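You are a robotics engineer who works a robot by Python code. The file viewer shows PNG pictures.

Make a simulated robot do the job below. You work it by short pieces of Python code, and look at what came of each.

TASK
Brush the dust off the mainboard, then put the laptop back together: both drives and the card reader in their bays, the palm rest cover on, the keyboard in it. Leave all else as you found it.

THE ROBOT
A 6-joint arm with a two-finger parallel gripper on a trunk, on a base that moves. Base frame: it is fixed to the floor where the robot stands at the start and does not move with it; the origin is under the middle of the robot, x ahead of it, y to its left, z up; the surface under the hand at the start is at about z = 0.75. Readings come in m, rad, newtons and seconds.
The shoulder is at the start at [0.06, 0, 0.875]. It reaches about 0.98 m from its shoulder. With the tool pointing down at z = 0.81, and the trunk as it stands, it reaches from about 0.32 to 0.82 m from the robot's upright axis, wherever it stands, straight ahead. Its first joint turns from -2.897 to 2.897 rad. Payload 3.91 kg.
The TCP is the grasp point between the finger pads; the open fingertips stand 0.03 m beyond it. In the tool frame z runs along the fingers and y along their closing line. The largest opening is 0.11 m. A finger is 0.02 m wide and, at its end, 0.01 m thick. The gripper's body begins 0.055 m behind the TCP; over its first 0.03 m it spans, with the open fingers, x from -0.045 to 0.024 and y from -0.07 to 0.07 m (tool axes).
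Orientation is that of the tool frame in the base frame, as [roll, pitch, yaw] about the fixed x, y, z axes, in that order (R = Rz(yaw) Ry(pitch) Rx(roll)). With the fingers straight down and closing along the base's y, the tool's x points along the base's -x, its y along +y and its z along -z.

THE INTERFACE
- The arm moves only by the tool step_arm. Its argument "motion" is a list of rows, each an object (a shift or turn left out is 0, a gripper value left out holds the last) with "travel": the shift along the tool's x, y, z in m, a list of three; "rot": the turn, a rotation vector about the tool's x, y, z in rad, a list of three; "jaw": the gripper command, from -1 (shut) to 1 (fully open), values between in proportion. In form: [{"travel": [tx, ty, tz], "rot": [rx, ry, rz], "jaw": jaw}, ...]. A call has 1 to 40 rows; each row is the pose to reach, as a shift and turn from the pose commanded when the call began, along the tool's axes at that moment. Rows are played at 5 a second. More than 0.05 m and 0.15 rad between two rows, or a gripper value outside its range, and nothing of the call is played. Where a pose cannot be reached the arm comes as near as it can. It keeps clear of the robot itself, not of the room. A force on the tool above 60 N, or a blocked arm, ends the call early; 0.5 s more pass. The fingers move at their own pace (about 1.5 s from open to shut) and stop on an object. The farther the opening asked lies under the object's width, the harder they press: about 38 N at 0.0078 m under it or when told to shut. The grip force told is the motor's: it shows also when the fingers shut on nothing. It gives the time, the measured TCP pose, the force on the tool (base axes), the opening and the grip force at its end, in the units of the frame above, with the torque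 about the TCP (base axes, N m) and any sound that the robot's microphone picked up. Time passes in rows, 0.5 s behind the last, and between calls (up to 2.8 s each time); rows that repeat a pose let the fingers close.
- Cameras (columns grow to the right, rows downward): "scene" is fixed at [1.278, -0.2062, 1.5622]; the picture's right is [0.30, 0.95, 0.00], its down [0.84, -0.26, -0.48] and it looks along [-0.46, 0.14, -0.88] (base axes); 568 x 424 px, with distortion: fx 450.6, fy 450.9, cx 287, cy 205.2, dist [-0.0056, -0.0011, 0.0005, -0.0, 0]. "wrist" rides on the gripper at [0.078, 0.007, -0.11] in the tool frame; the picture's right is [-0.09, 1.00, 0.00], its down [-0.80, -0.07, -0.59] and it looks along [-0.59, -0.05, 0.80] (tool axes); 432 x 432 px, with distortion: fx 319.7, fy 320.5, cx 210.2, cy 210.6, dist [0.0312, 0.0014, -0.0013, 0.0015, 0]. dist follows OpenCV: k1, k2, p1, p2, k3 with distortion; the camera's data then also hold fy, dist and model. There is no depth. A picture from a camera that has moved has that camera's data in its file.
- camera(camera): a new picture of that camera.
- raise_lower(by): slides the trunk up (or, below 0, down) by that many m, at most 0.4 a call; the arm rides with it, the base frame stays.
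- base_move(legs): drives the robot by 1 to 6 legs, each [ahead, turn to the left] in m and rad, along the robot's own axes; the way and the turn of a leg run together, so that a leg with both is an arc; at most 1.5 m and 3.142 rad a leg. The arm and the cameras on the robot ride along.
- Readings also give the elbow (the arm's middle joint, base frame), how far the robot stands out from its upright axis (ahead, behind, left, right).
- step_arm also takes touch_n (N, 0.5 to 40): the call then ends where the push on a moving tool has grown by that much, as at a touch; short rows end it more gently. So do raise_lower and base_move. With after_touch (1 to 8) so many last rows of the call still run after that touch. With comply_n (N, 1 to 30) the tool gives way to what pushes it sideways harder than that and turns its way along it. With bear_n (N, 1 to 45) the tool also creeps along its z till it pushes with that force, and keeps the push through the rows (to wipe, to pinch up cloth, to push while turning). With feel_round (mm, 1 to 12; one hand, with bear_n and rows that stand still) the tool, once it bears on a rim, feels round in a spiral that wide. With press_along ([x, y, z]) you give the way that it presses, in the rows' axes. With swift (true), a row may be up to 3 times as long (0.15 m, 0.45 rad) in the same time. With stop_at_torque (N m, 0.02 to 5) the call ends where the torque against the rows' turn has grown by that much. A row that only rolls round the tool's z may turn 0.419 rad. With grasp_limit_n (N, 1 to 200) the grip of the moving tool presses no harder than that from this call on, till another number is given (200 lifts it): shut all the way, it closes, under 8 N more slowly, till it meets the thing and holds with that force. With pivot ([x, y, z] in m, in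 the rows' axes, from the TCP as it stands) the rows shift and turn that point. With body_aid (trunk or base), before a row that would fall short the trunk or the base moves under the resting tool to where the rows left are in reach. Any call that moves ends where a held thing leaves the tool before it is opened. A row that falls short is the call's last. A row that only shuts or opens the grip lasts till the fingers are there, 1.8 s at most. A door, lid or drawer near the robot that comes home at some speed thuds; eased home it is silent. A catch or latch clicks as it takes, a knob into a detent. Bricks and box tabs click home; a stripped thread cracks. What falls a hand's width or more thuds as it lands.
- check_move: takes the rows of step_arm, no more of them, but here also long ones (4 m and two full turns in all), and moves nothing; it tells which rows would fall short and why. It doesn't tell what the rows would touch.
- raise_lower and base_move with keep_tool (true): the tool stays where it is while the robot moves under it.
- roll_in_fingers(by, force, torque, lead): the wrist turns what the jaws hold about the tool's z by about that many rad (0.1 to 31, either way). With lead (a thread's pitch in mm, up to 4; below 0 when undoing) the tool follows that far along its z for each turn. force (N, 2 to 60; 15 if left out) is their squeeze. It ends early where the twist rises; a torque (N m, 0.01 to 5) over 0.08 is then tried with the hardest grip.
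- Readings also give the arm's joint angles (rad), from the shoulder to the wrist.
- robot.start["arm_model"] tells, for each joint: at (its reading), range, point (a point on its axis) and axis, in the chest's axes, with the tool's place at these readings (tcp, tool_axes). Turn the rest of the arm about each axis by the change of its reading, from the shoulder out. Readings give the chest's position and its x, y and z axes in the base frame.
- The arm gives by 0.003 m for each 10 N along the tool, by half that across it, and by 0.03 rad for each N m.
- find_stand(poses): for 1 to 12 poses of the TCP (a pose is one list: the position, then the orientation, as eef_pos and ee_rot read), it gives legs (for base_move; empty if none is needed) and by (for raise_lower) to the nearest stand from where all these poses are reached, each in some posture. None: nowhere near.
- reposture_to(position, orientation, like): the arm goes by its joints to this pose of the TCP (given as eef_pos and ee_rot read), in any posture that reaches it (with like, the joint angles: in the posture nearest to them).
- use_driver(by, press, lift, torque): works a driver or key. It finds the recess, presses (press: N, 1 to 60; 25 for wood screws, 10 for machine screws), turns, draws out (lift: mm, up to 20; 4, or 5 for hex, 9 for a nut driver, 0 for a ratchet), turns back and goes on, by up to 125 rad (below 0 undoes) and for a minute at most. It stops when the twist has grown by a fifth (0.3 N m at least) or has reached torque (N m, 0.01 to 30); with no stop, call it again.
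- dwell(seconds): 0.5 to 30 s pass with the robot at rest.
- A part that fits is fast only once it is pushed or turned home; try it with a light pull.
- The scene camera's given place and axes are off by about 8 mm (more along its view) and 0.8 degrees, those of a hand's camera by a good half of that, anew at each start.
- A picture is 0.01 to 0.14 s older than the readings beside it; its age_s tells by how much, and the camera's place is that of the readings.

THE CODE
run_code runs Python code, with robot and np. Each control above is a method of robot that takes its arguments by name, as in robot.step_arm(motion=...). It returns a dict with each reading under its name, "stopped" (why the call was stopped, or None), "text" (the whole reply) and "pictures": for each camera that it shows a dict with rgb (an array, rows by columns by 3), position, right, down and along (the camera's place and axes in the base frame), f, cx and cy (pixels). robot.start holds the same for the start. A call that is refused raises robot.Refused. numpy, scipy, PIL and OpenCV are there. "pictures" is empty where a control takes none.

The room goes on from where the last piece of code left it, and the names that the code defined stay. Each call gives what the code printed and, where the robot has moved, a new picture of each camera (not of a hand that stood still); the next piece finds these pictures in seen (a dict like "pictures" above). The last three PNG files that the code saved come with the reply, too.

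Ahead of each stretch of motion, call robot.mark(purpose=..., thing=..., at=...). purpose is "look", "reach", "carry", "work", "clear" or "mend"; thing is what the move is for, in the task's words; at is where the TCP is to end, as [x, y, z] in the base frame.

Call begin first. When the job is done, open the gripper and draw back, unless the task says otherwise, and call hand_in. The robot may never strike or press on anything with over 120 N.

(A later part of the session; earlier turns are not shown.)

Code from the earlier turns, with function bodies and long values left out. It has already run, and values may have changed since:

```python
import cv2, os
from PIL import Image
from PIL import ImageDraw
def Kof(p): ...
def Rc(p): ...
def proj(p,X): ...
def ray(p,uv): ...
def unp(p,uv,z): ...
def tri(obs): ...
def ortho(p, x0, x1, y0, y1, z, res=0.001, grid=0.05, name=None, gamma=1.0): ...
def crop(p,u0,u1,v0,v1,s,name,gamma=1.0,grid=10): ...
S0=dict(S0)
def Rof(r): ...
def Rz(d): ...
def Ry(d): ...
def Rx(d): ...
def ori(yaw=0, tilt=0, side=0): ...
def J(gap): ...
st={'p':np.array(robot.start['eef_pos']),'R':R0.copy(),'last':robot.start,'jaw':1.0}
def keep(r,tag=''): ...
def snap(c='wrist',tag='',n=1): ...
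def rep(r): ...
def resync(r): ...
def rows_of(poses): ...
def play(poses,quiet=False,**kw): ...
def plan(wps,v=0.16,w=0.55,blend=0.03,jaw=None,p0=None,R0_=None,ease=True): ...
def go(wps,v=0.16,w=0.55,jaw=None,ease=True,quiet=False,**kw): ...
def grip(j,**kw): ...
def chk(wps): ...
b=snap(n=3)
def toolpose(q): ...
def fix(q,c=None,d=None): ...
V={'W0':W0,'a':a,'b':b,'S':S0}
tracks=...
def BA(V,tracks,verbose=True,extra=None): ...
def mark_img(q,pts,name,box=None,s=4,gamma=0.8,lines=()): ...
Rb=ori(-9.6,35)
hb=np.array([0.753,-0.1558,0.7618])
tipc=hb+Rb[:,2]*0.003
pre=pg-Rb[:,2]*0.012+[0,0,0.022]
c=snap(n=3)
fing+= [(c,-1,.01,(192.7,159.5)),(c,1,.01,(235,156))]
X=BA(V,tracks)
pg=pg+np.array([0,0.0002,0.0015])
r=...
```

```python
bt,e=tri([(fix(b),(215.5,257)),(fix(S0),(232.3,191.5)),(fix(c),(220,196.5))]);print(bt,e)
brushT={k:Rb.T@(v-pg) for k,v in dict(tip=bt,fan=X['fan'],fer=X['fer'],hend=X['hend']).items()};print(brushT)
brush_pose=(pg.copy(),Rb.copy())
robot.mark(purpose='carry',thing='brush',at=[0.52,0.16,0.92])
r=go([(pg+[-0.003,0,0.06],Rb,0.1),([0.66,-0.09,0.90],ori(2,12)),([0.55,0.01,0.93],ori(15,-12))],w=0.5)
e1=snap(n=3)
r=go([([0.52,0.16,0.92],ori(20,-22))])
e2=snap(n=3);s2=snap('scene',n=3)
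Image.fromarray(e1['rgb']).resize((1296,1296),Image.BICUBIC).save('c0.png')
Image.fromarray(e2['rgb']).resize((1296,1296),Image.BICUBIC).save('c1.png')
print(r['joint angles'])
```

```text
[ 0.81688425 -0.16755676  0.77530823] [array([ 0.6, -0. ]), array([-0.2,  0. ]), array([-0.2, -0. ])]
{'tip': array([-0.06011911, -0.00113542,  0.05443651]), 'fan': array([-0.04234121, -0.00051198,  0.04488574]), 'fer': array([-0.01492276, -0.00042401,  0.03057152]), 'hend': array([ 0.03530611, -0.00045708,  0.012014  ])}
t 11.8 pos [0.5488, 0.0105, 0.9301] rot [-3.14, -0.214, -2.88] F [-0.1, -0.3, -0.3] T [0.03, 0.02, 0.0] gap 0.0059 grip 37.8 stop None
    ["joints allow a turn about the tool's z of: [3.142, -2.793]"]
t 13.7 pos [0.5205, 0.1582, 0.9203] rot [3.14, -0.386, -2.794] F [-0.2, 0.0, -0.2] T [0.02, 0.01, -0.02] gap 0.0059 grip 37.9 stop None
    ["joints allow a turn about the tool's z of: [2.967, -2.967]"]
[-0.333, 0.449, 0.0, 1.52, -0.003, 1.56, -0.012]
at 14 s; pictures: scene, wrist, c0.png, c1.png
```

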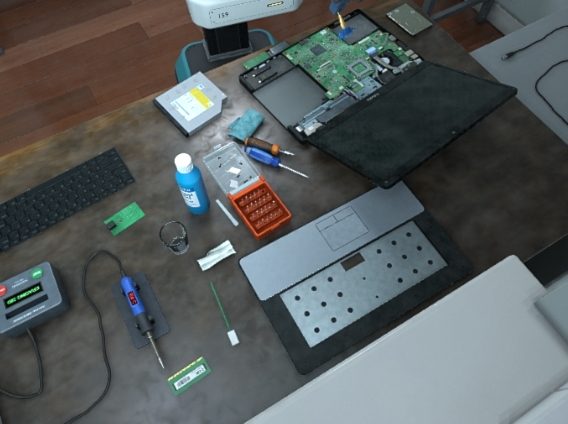

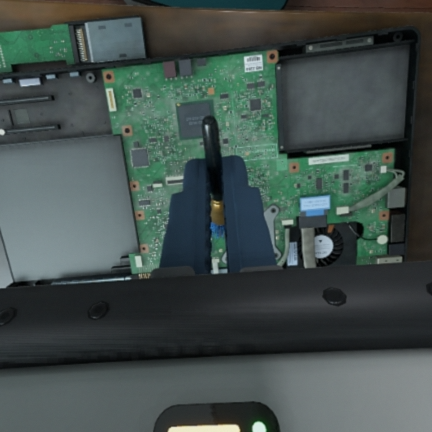

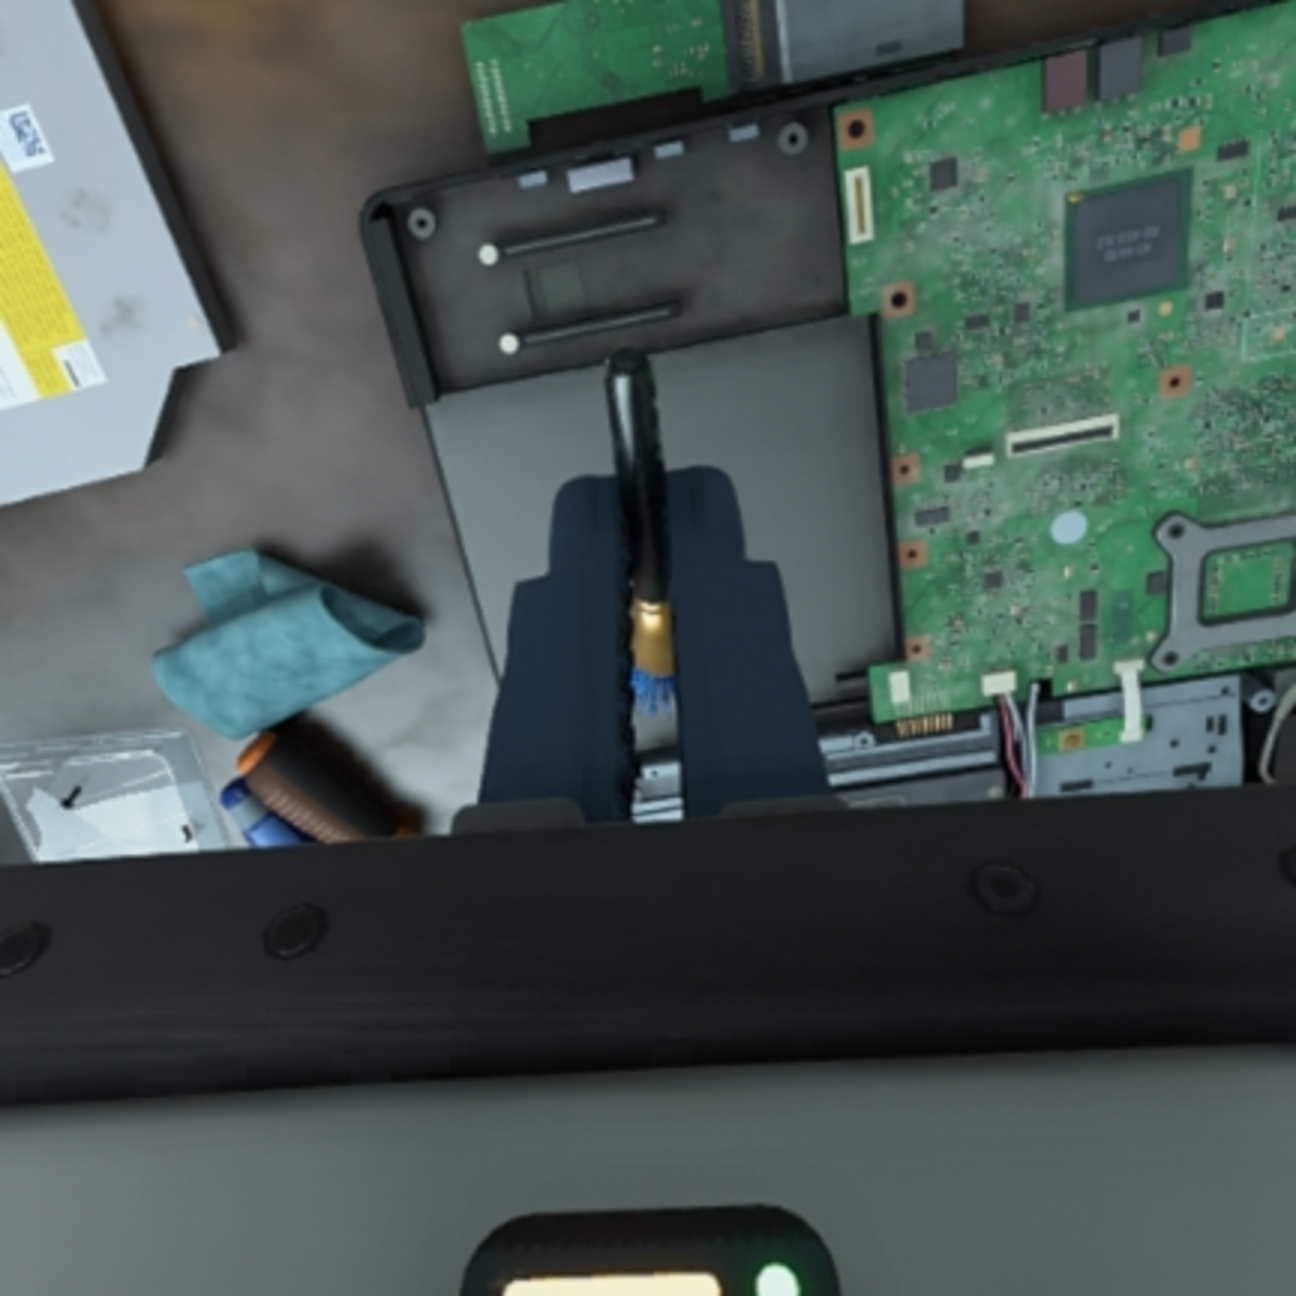

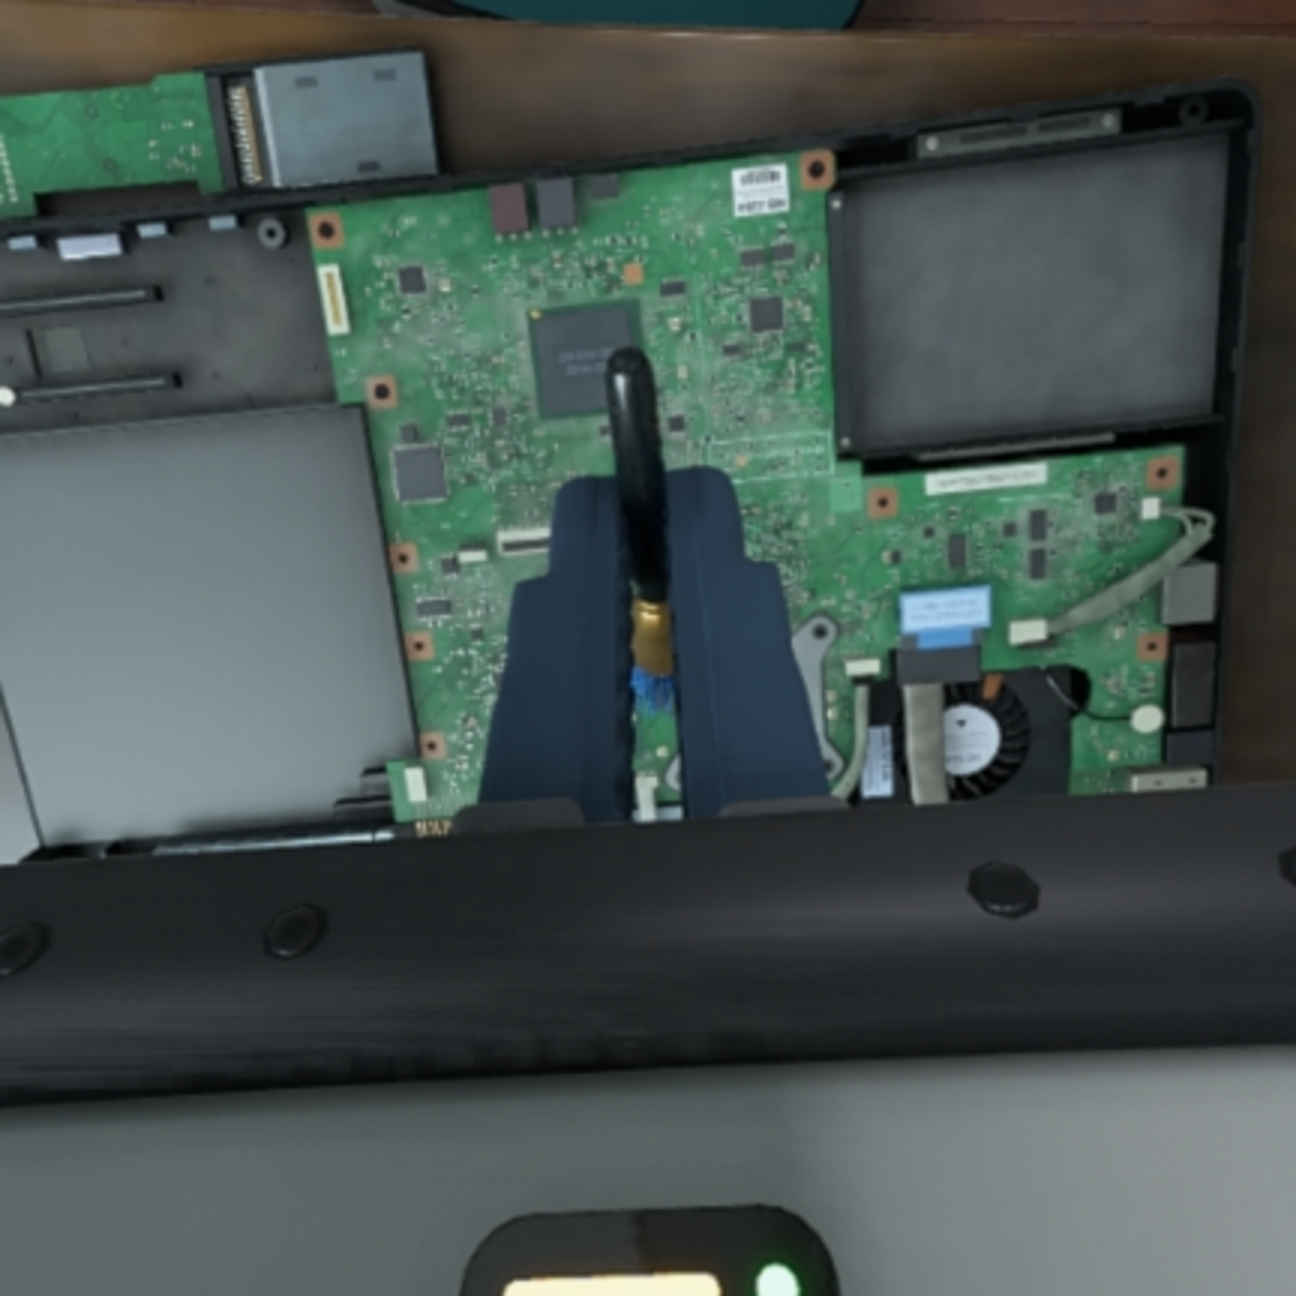

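```python
t3=lambda U,V_:((U+.5)/3-.5,(V_+.5)/3-.5)
V['e1']=e1;V['e2']=e2
new={
'h1':{'e1':t3(856,128),'e2':t3(326,229),'S':(284.5,52.7)},
'h2':{'e1':t3(898,299),'e2':t3(381,391),'S':(298.6,61.5)},
'h3':{'e1':t3(904,469),'e2':t3(402,558),'S':(310.8,73.8)},
'h4':{'e1':t3(911,554),'e2':t3(419,646),'S':(318.6,80.4)},
'h5':{'e1':t3(916,649),'e2':t3(432,746)},
'h6':{'e1':t3(1174,382),'S':(332.9,56.4)},
'h7':{'e2':t3(817,169),'S':(327.3,28)},
'h8':{'e2':t3(882,502),'S':(355.8,46)},
'h9':{'e2':t3(1161,472),'S':(378.7,31.4)},
'h10':{'e2':t3(1151,646),'S':(393.5,43)},
'osq':{'e1':t3(1189,139),'e2':t3(633,273)},
'dot':{'e1':t3(1074,198),'e2':t3(536,314)},
'ch1':{'e1':t3(943,174),'e2':t3(411,280)},
'ch2':{'e1':t3(1214,300),'e2':t3(677,424)},
'ch3':{'e1':t3(931,381),'e2':t3(419,473),'S':(307.3,65.6)},
'wc':{'e1':t3(978,460),'e2':t3(472,555)},
'wc2':{'e1':t3(900,686),'e2':t3(415,784),'S':(328.8,92.7)},
'post2':{'e1':t3(792,137),'e2':t3(270,233)},
'post1':{'e1':t3(421,222),'W0':(335,123.6)},
'jack':{'e1':t3(1065,82),'e2':t3(509,208)},
'cr1':{'e1':t3(888,48),'e2':t3(369,166)},
'blue':{'e2':t3(945,607),'S':(370.3,49.7)},
'fanw':{'e2':t3(1146,718),'S':(399.3,48.2)},
'wc3':{'e2':t3(1028,631),'S':(380.3,47.5)},
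'circ':{'e1':t3(1068,527),'S':(334.2,71)},
'cpu1':{'e1':t3(1176,529),'S':(345.6,66.2)},
'cpu2':{'e1':t3(1170,657),'S':(358,77)},
'cpu3':{'e2':t3(820,631)},
'rail1':{'e1':t3(659,217),'e2':t3(156,293)},
'rail2':{'e1':t3(675,309),'e2':t3(174,381)},
'lav':{'e1':t3(601,174),'e2':t3(90,245),'W0':t3(1213,277)},
'obc':{'e1':t3(866,317),'e2':t3(362,406)},
'crA':{'e1':t3(462,24),'W0':t3(1045,160),'S':(242.2,64.2)},
'crB':{'e1':t3(486,153),'W0':t3(1066,279)},
'crC':{'e1':t3(703,103),'e2':t3(200,194)},
}
del new['cpu3']
tracks.update(new)
tracks['p1']['e1']=t3(488,254);tracks['p2']['e1']=t3(509,343);tracks['p2']['e2']=t3(6,396)
tracks['B']['e1']=t3(220,354);tracks['B2']['e1']=t3(176,368);tracks['E']['e1']=t3(144,467);tracks['Y2']['e1']=t3(80,340)
X=BA(V,tracks)
for n in list(new)+['p1','p2','A','B','D']: print(n,np.round(X[n],4),np.round([np.abs(proj(fix(V[k]),X[n])-uv).max() for k,uv in tracks[n].items()],1))
for k in V: print(k,np.round(V[k].get('d',0),4))
```

```text
rms 0.4993861125144596 w [-0.0023 -0.0034  0.003   0.005   0.0006 -0.003 ] s [ 0.0092  0.0011  0.0154  0.0062  0.002  -0.0045] [-0.00067061 -0.00070435]
sd [0.0005 0.0007 0.0006 0.0036 0.0026 0.0021 0.0035 0.0041 0.0035 0.0045
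 0.0036 0.0027]
h1 [0.4735 0.05   0.7639] [0.1 0.1 0.1]
h2 [0.5119 0.073  0.764 ] [0. 0. 0.]
h3 [0.5581 0.0885 0.764 ] [0.1 0.1 0.3]
h4 [0.5838 0.0988 0.7637] [0.1 0.2 0.3]
h5 [0.6152 0.1098 0.7637] [0.1 0.1]
h6 [0.5209 0.1566 0.7633] [0.  0.1]
h7 [0.4251 0.1763 0.7645] [0.1 0.5]
h8 [0.5046 0.2223 0.7629] [0.  0.1]
h9 [0.4762 0.2948 0.7644] [0. 0.]
h10 [0.5247 0.3125 0.7641] [0.1 0.3]
osq [0.4625 0.1351 0.7631] [0.1 0.2]
dot [0.48   0.1114 0.7633] [0.2 0.2]
ch1 [0.4802 0.0755 0.7641] [0.1 0.1]
ch2 [0.4984 0.1581 0.7634] [0.1 0.1]
ch3 [0.5318 0.0885 0.7647] [0.  0.1 0.1]
wc [0.5515 0.1089 0.765 ] [0. 0.]
wc2 [0.628  0.1075 0.7665] [0.1 0.2 0.3]
post2 [0.4783 0.0345 0.7624] [0.3 0.3]
post1 [ 0.515  -0.0604  0.7628] [0.1 0.1]
jack [0.4556 0.0983 0.7661] [0.2 0.3]
cr1 [0.4538 0.0551 0.7531] [0.1 0.1]
blue [0.5292 0.2498 0.7651] [0.  0.1]
fanw [0.546  0.3191 0.7652] [0.  0.1]
wc3 [0.5297 0.2758 0.7651] [0.  0.1]
circ [0.567  0.1427 0.7641] [0.  0.1]
cpu1 [0.5618 0.1737 0.7654] [0.  0.1]
cpu2 [0.6027 0.1888 0.7657] [0.1 0.2]
rail1 [0.5028 0.0035 0.7584] [0.1 0.1]
rail2 [0.5255 0.0124 0.7598] [0.2 0.2]
lav [ 0.4953 -0.014   0.7625] [0.4 0.3 0.7]
obc [0.5183 0.0668 0.7585] [0.2 0.2]
crA [ 0.4672 -0.0555  0.753 ] [0.2 0.1 0.2]
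crB [ 0.4954 -0.0459  0.7544] [0.1 0.1]
crC [0.4737 0.0101 0.754 ] [0.2 0.2]
p1 [ 0.5198 -0.0414  0.7627] [0.2 0.2 0.2]
p2 [ 0.5424 -0.0328  0.763 ] [0.2 0.3 0.3 0.3]
A [ 0.4652 -0.1587  0.7607] [0. 0.]
B [ 0.5608 -0.1161  0.7611] [0.4 0.2 0.  0.1]
D [ 0.6361 -0.2204  0.7605] [0.7 0.2 0.2 0.2]
W0 [-0.0005 -0.0004  0.0001 -0.0017  0.0011  0.0003]
a [ 0.0005  0.0004 -0.      0.0013 -0.001  -0.0004]
b [-0.0004  0.0002  0.0005  0.0005  0.0003  0.0002]
S 0
c [-0.0003  0.0005 -0.0003  0.0004  0.0008  0.0009]
e1 [ 0.0001 -0.0001  0.0003 -0.0003 -0.0008  0.0001]
e2 [ 0.0004 -0.0001 -0.0002  0.0002 -0.0011 -0.0011]
at 14 s; pictures: none, as the robot has not moved
```

```python
LY=21.0;LO=np.array([0.50,-0.08,0])
def L(u,v,z): return LO+Rz(LY)@np.array([u,v,0])+[0,0,z]
def toL(p): return Rz(LY).T@(np.array(p)-LO)
def orthoF(q,O,yaw,u0,u1,v0,v1,z,res=0.0003,grid=0.01,name=None,gamma=1.0,raw=False,lines=(),alpha=45):
    p=fix(q);us=np.arange(u0,u1,res);vs=np.arange(v0,v1,res);Vv,U=np.meshgrid(vs,us)
    P=np.stack([U,Vv,np.full_like(U,z)],-1)@Rz(yaw).T+np.array([O[0],O[1],0])
    uv=proj(p,P).astype(np.float32);im=cv2.remap(p['rgb'],uv[...,0],uv[...,1],cv2.INTER_CUBIC)
    if raw: return im
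    if gamma!=1: im=(255*(im/255.)**gamma).astype(np.uint8)
    I=Image.fromarray(im);D=ImageDraw.Draw(I,'RGBA')
    if grid:
        for x in np.arange(np.ceil(u0/grid-1e-6)*grid,u1,grid):
            r=(x-u0)/res;D.line([(0,r),(len(vs),r)],fill=(255,255,0,alpha));D.text((2,r),'%d'%round(x*1000),fill=(255,255,0,255))
        for y in np.arange(np.ceil(v0/grid-1e-6)*grid,v1,grid):
            c=(y-v0)/res;D.line([(c,0),(c,len(us))],fill=(255,255,0,alpha));D.text((c+2,2),'%d'%round(y*1000),fill=(255,255,0,255))
    for Ln in lines: D.line([((y-v0)/res,(x-u0)/res) for x,y in Ln],fill=(255,0,255,255))
    if name:I.save(name)
    return I
def oL(q,u0,u1,v0,v1,z,**k): return orthoF(q,LO,LY,u0,u1,v0,v1,z,**k)
oL(e1,-0.05,0.24,-0.02,0.30,0.7637,res=0.00022,name='c0.png',gamma=0.8)
oL(e2,-0.05,0.22,0.08,0.40,0.7637,res=0.00022,name='c1.png',gamma=0.8)
oL(S0,-0.05,0.29,-0.02,0.40,0.7637,res=0.00028,name='c2.png',gamma=0.8)
```

```text
at 14 s; pictures: c0.png, c1.png, c2.png
```

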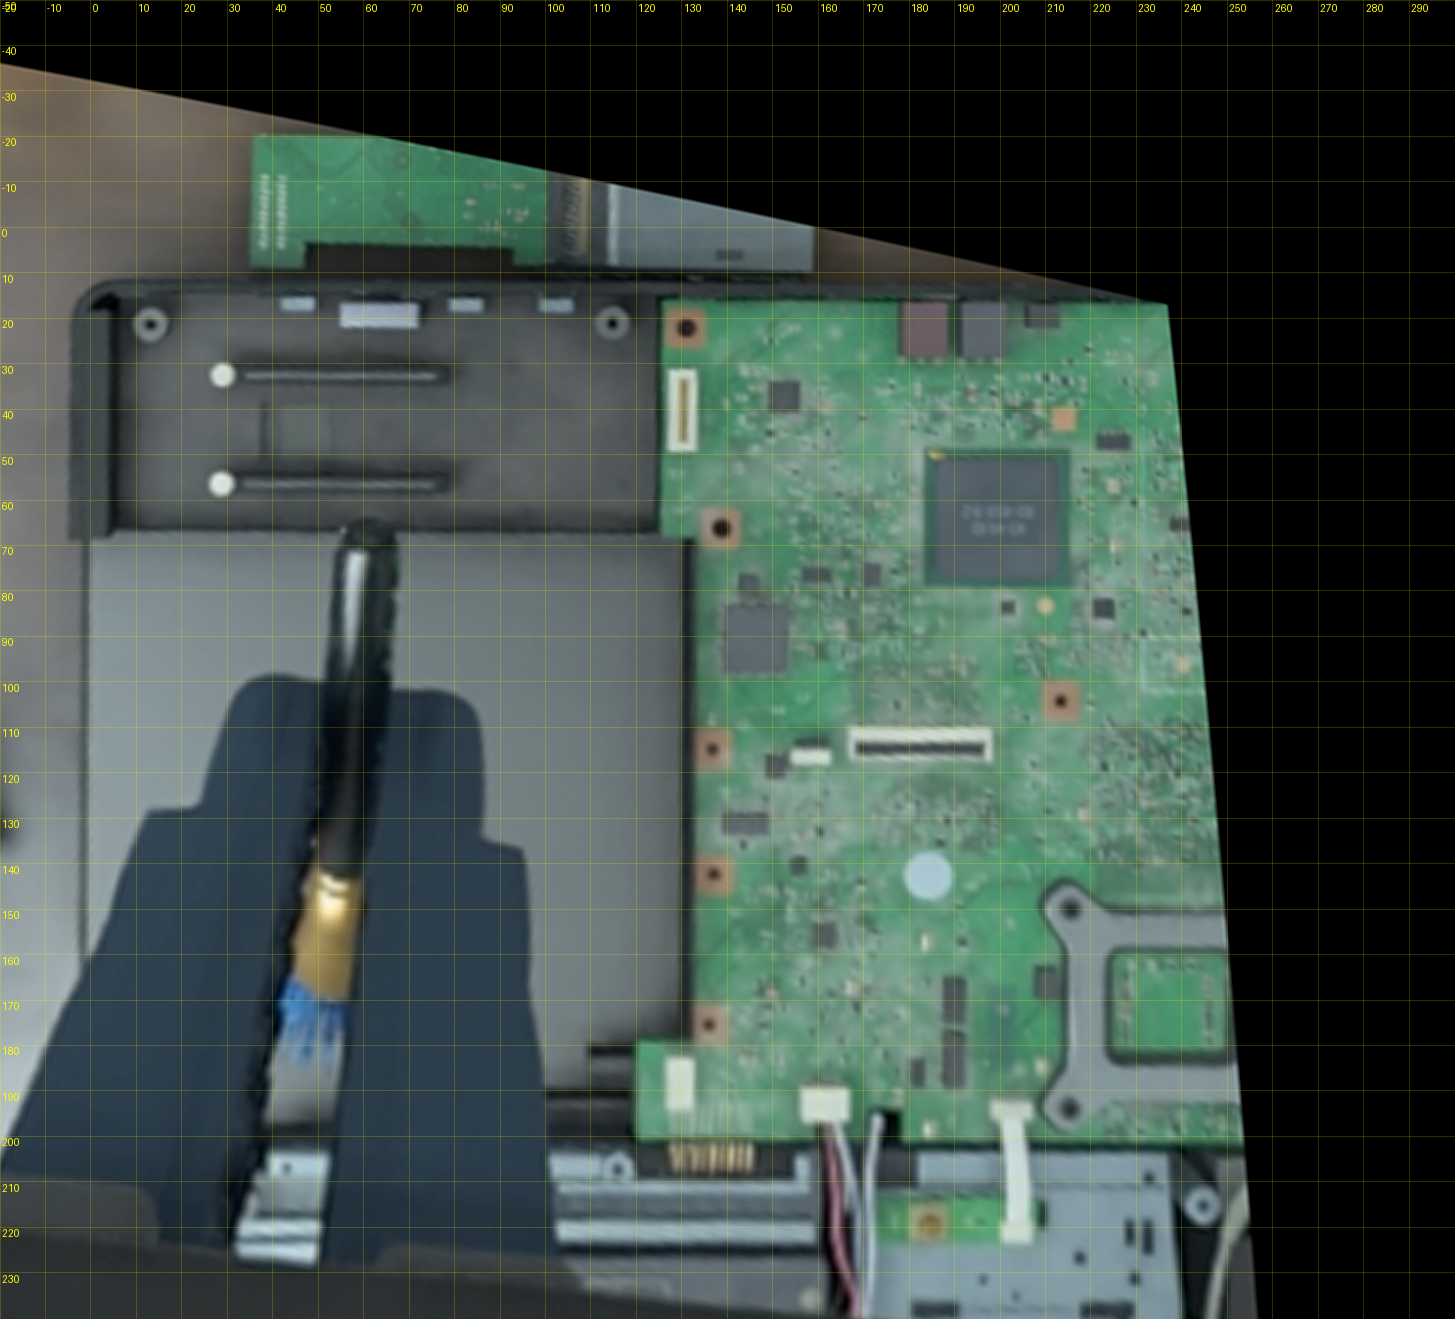

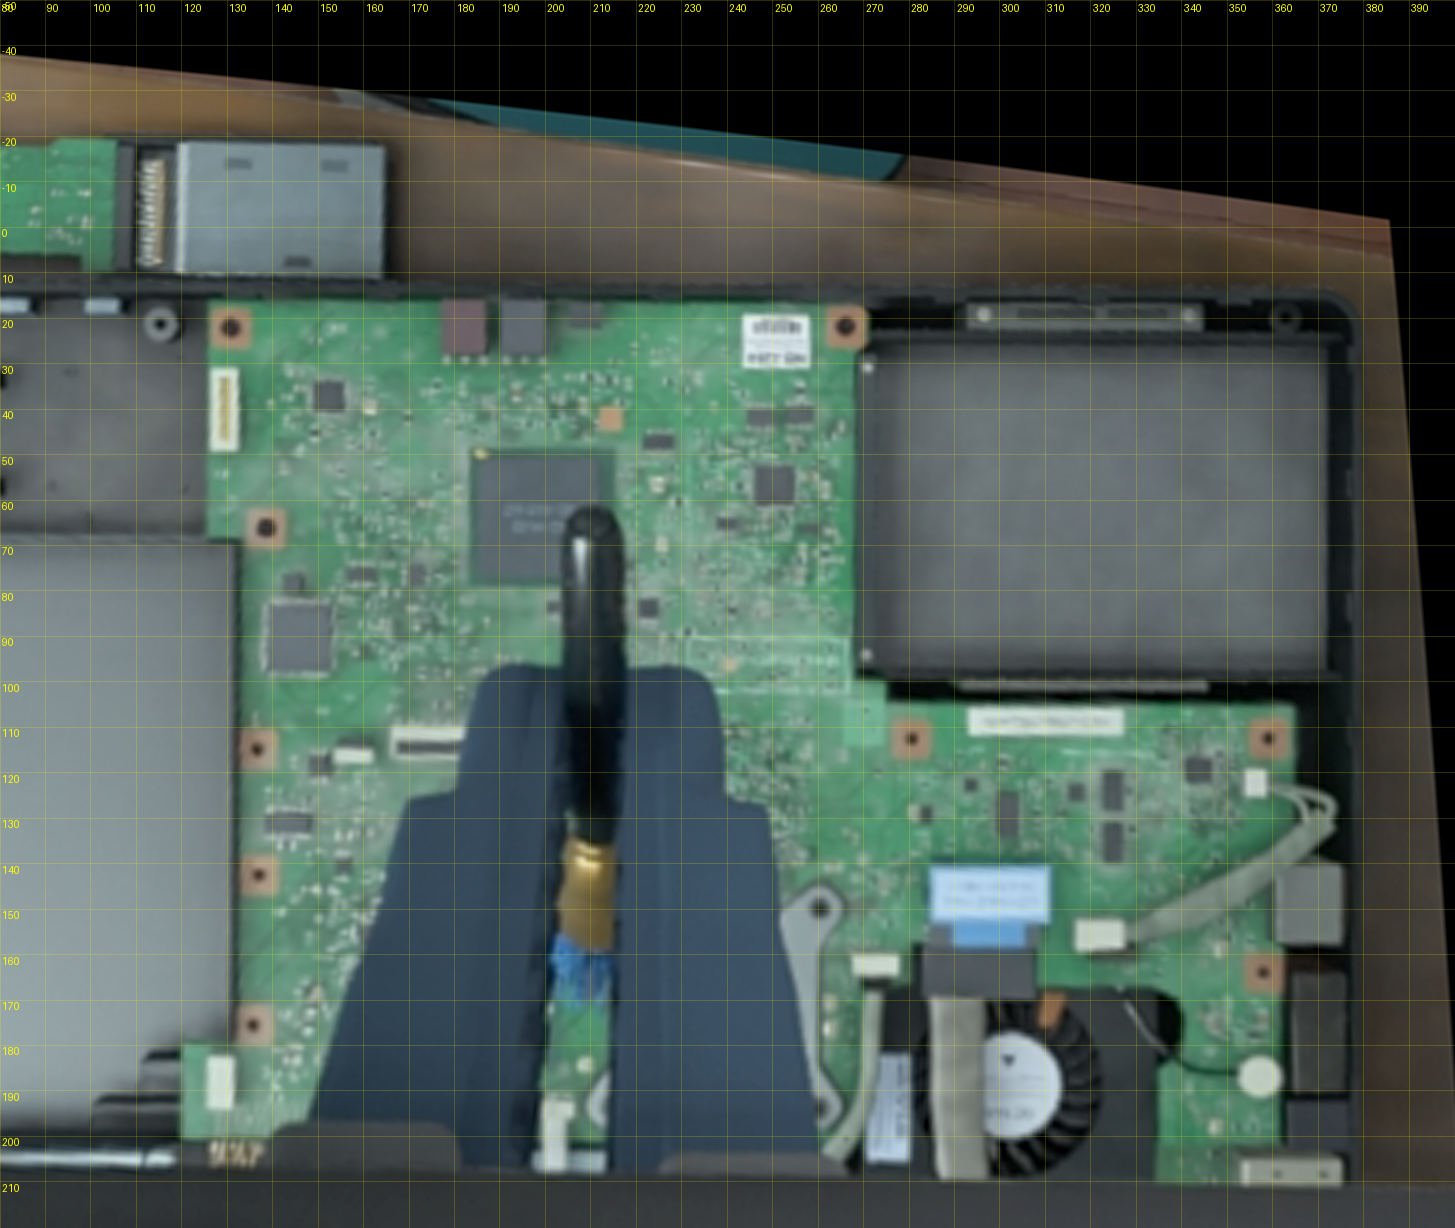

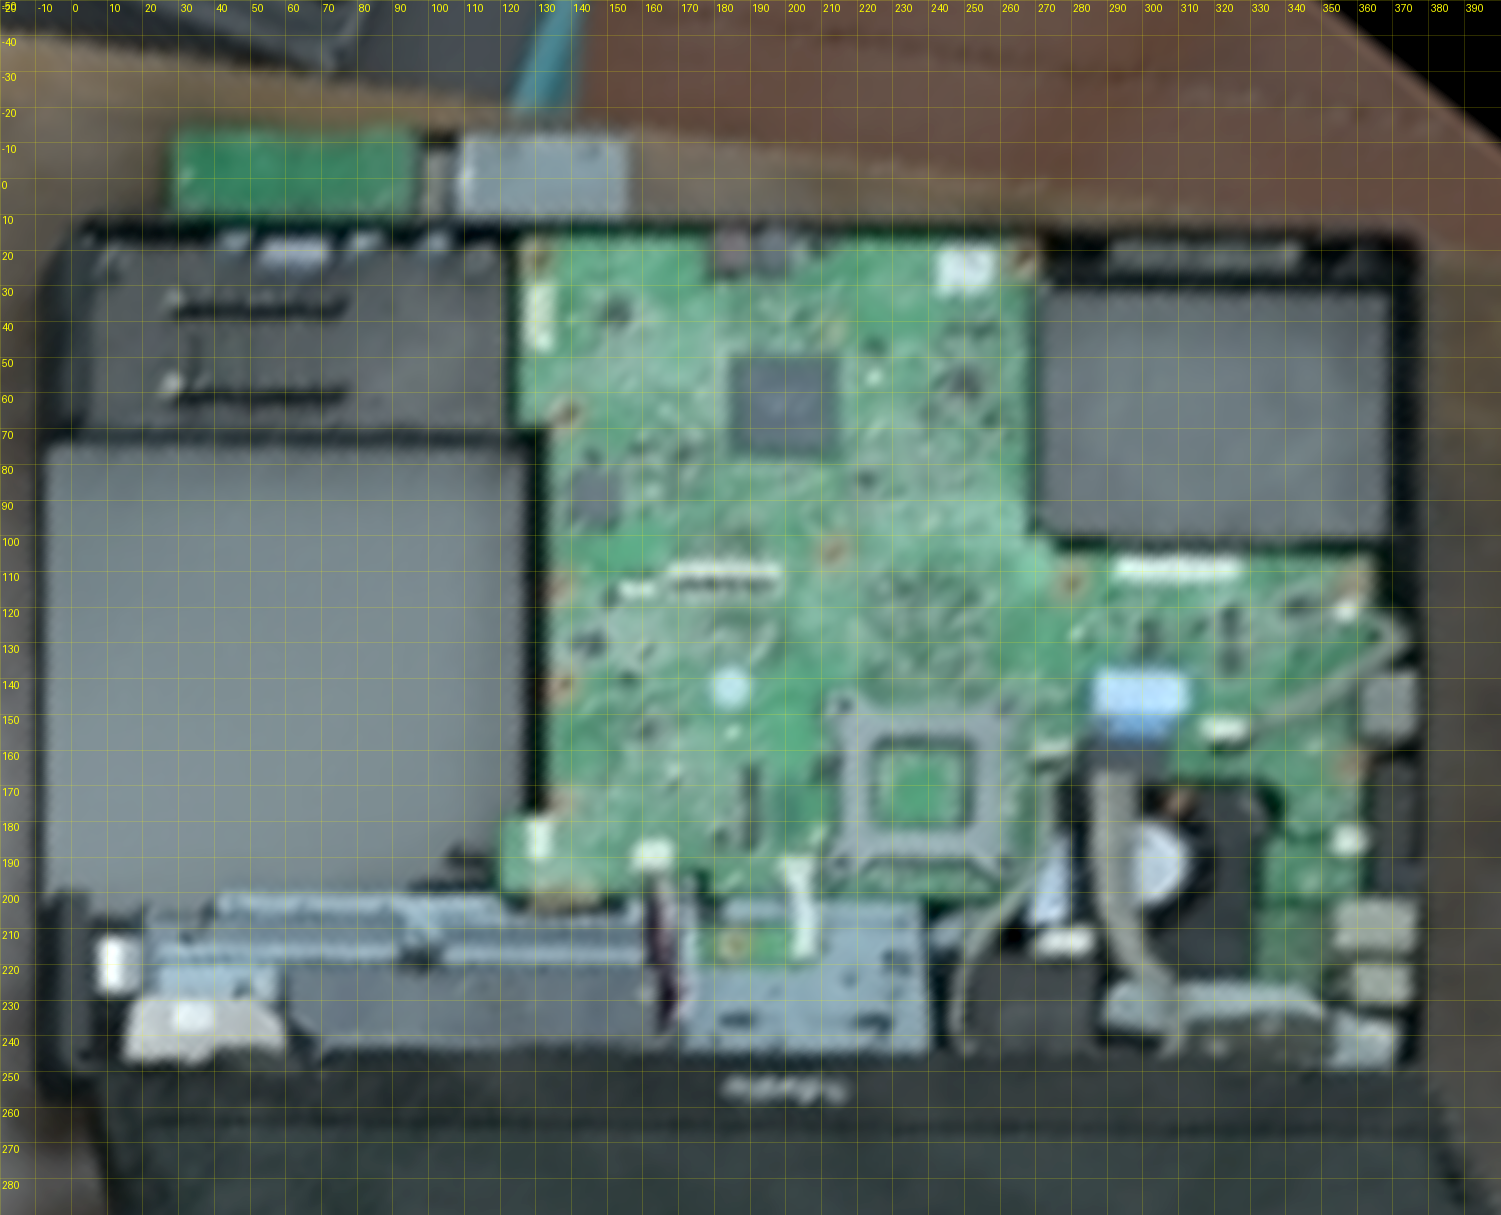

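```python
Rbr=ori(LY,-24)
def btcp(u,v,z,R=None):
    R=Rbr if R is None else R
    return L(u,v,z)-R@brushT['tip']
robot.mark(purpose='work',thing='brush on mainboard',at=btcp(0.183,0.147,0.762).tolist())
r=go([(btcp(0.185,0.147,0.776),Rbr)],v=0.12)
f0=snap(n=2)
r=go([(btcp(0.183,0.147,0.7605),Rbr)],v=0.012,ease=False,touch_n=1.5)
print('tip',toL(st['p']+st['R']@brushT['tip']))
r=robot.dwell(seconds=0.5);rep(r)
f1=snap(n=2);s3=snap('scene',n=3)
crop(s3,290,370,30,110,12,'c0.png',gamma=0.8)
Image.fromarray(np.hstack([f0['rgb'],f1['rgb']])).resize((1728,864),Image.BICUBIC).save('w.png')
```

```text
t 15.7 pos [0.5897, 0.1121, 0.848] rot [-3.139, -0.42, -2.778] F [0.0, 0.3, 0.0] T [0.0, 0.0, -0.05] gap 0.0059 grip 38.2 stop None
    ["joints allow a turn about the tool's z of: [3.142, -2.793]"]
t 17.9 pos [0.5878, 0.1113, 0.8324] rot [-3.139, -0.422, -2.778] F [-0.4, -0.3, 1.1] T [-0.04, 0.02, 0.0] gap 0.0059 grip 37.9 stop stopped in row 7: the force on the tool changed by as much as was asked; the commanded pose now lies on the row's line, as far along as the tool got
    ["joints allow a turn about the tool's z of: [3.142, -2.793]", "stopped in row 7: the force on the tool changed by as much as was asked; the commanded pose now lies on the row's line, as far along as the tool got"]
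tip [0.18307009 0.14575742 0.75811803]
t 18.4 pos [0.5879, 0.1113, 0.8325] rot [-3.139, -0.422, -2.778] F [0.2, 0.3, 0.4] T [0.0, 0.02, 0.0] gap 0.0059 grip 37.7 stop None
    ['mean force: [-0.44, -0.48, 0.82]']
at 18 s; pictures: scene, wrist, c0.png, w.png
```

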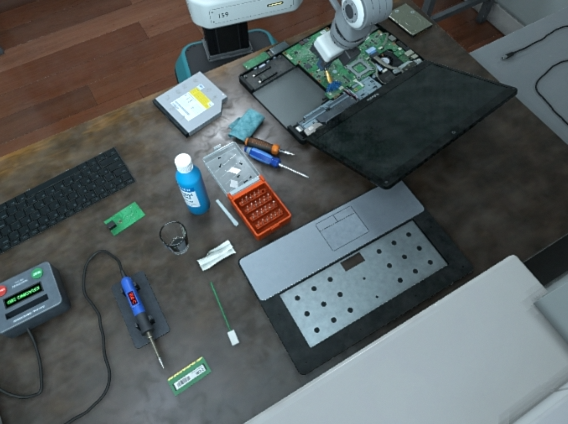

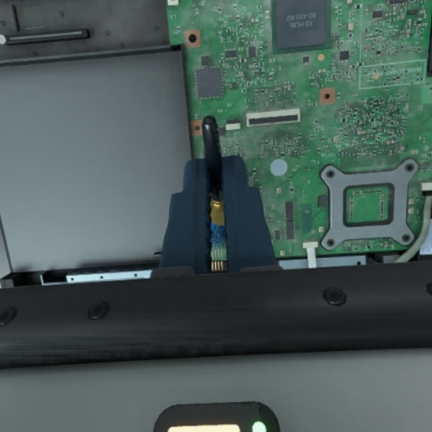

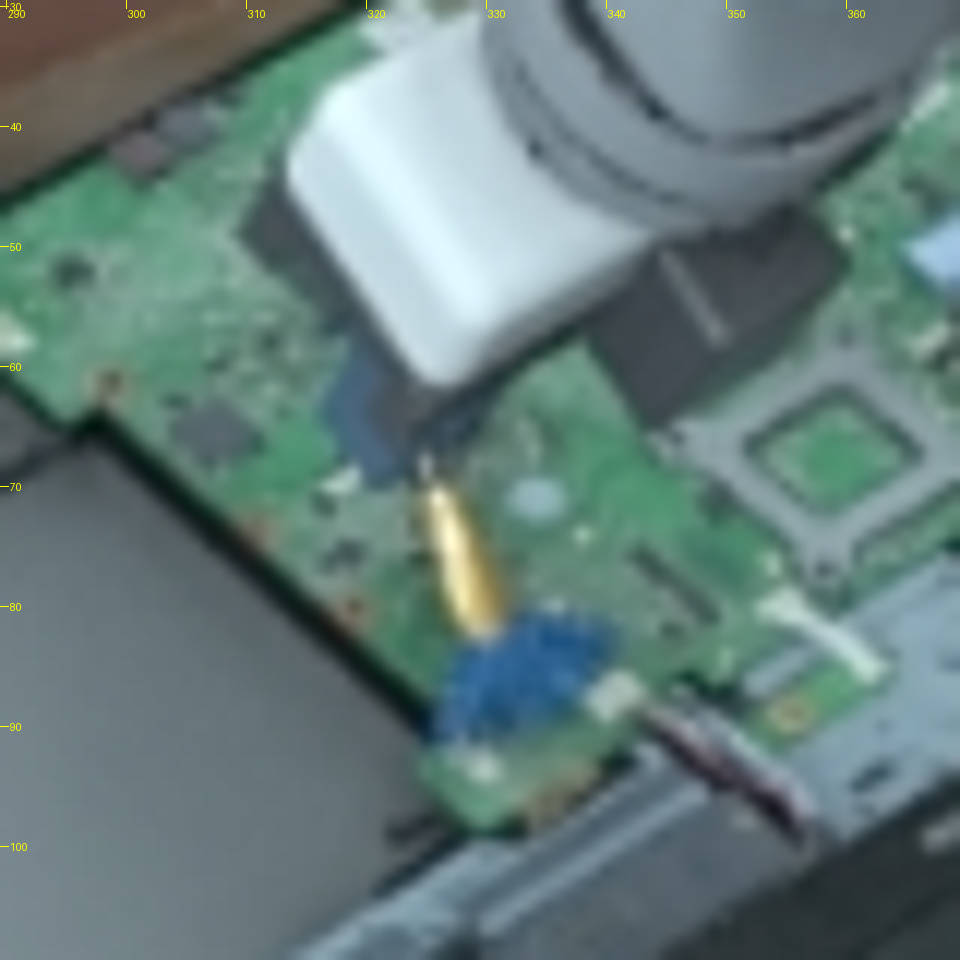

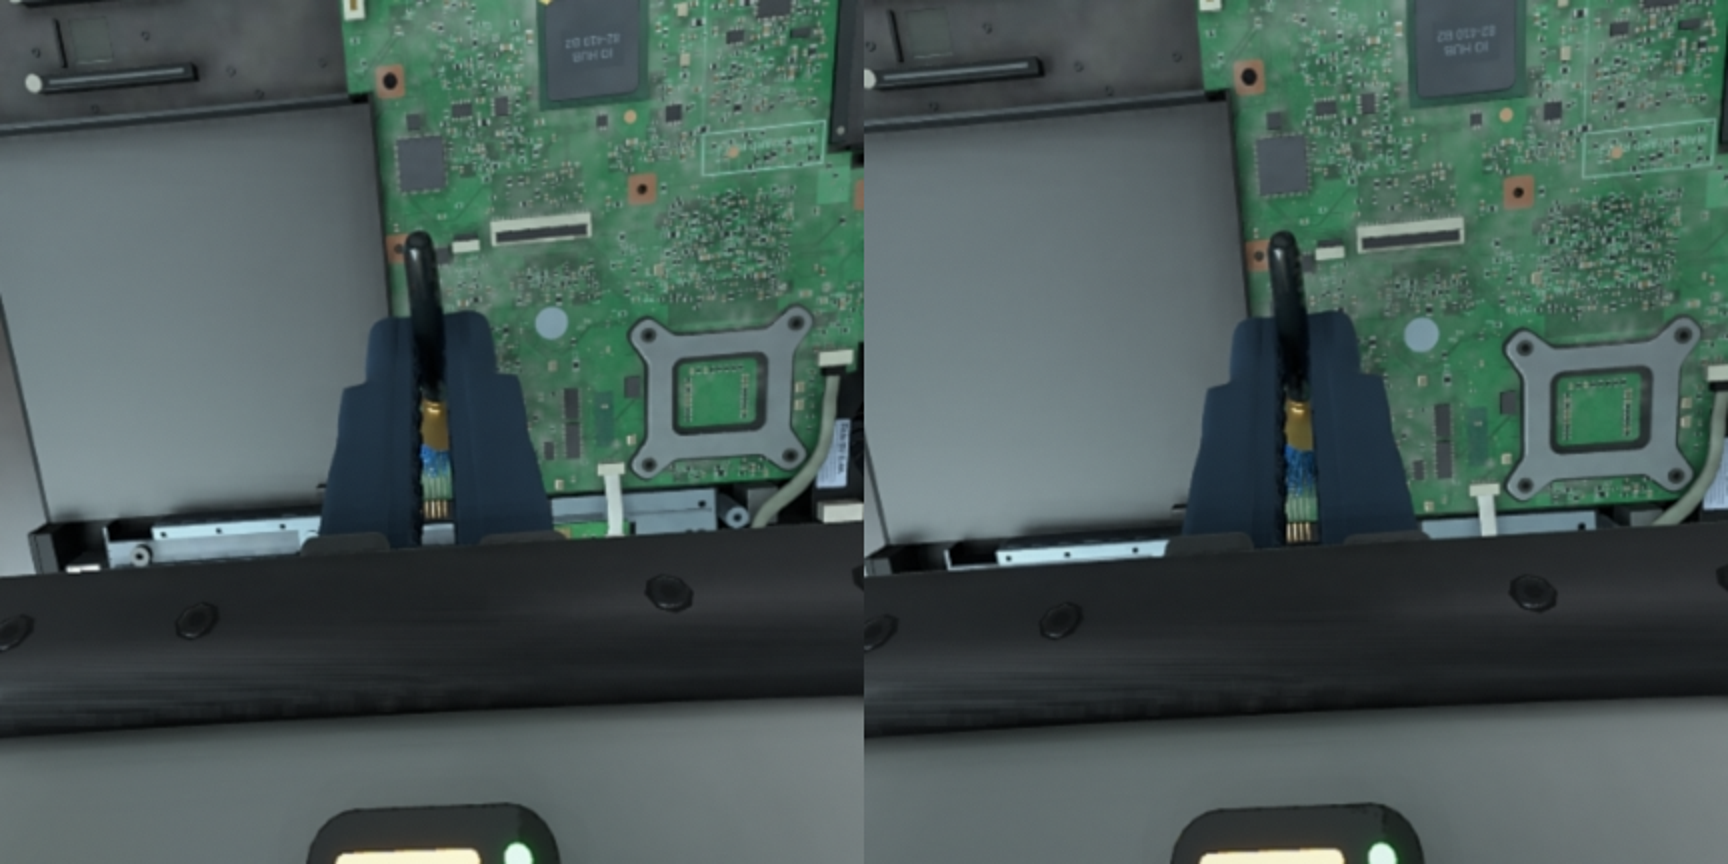

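```python
zb=0.7592
robot.mark(purpose='work',thing='brush the dust off the mainboard',at=btcp(0.012,0.147,zb).tolist())
r=go([(btcp(0.170,0.146,zb),Rbr,0.08),(btcp(0.018,0.144,zb),Rbr,0.08),(btcp(0.008,0.15,0.778),Rbr,0.1),(btcp(0.10,0.165,0.785),Rbr,0.18),(btcp(0.195,0.172,0.778),Rbr,0.18)])
f2=snap(n=3);s4=snap('scene',n=3)
A=oL(f0,0.0,0.22,0.11,0.29,0.7637,res=0.00025);B=oL(f2,0.0,0.22,0.11,0.29,0.7637,res=0.00025)
Image.fromarray(np.hstack([A,B])).save('c0.png')
A=oL(S0,0.0,0.22,0.11,0.29,0.7637,res=0.00025);B=oL(s4,0.0,0.22,0.11,0.29,0.7637,res=0.00025)
Image.fromarray(np.hstack([A,B])).save('c1.png')
```

```text
t 22.6 pos [0.5889, 0.1422, 0.8552] rot [3.139, -0.416, -2.771] F [0.5, -0.4, 0.5] T [-0.02, 0.0, 0.01] gap 0.0059 grip 37.5 stop None
    ["joints allow a turn about the tool's z of: [2.967, -2.793]"]
at 23 s; pictures: scene, wrist, c0.png, c1.png
```

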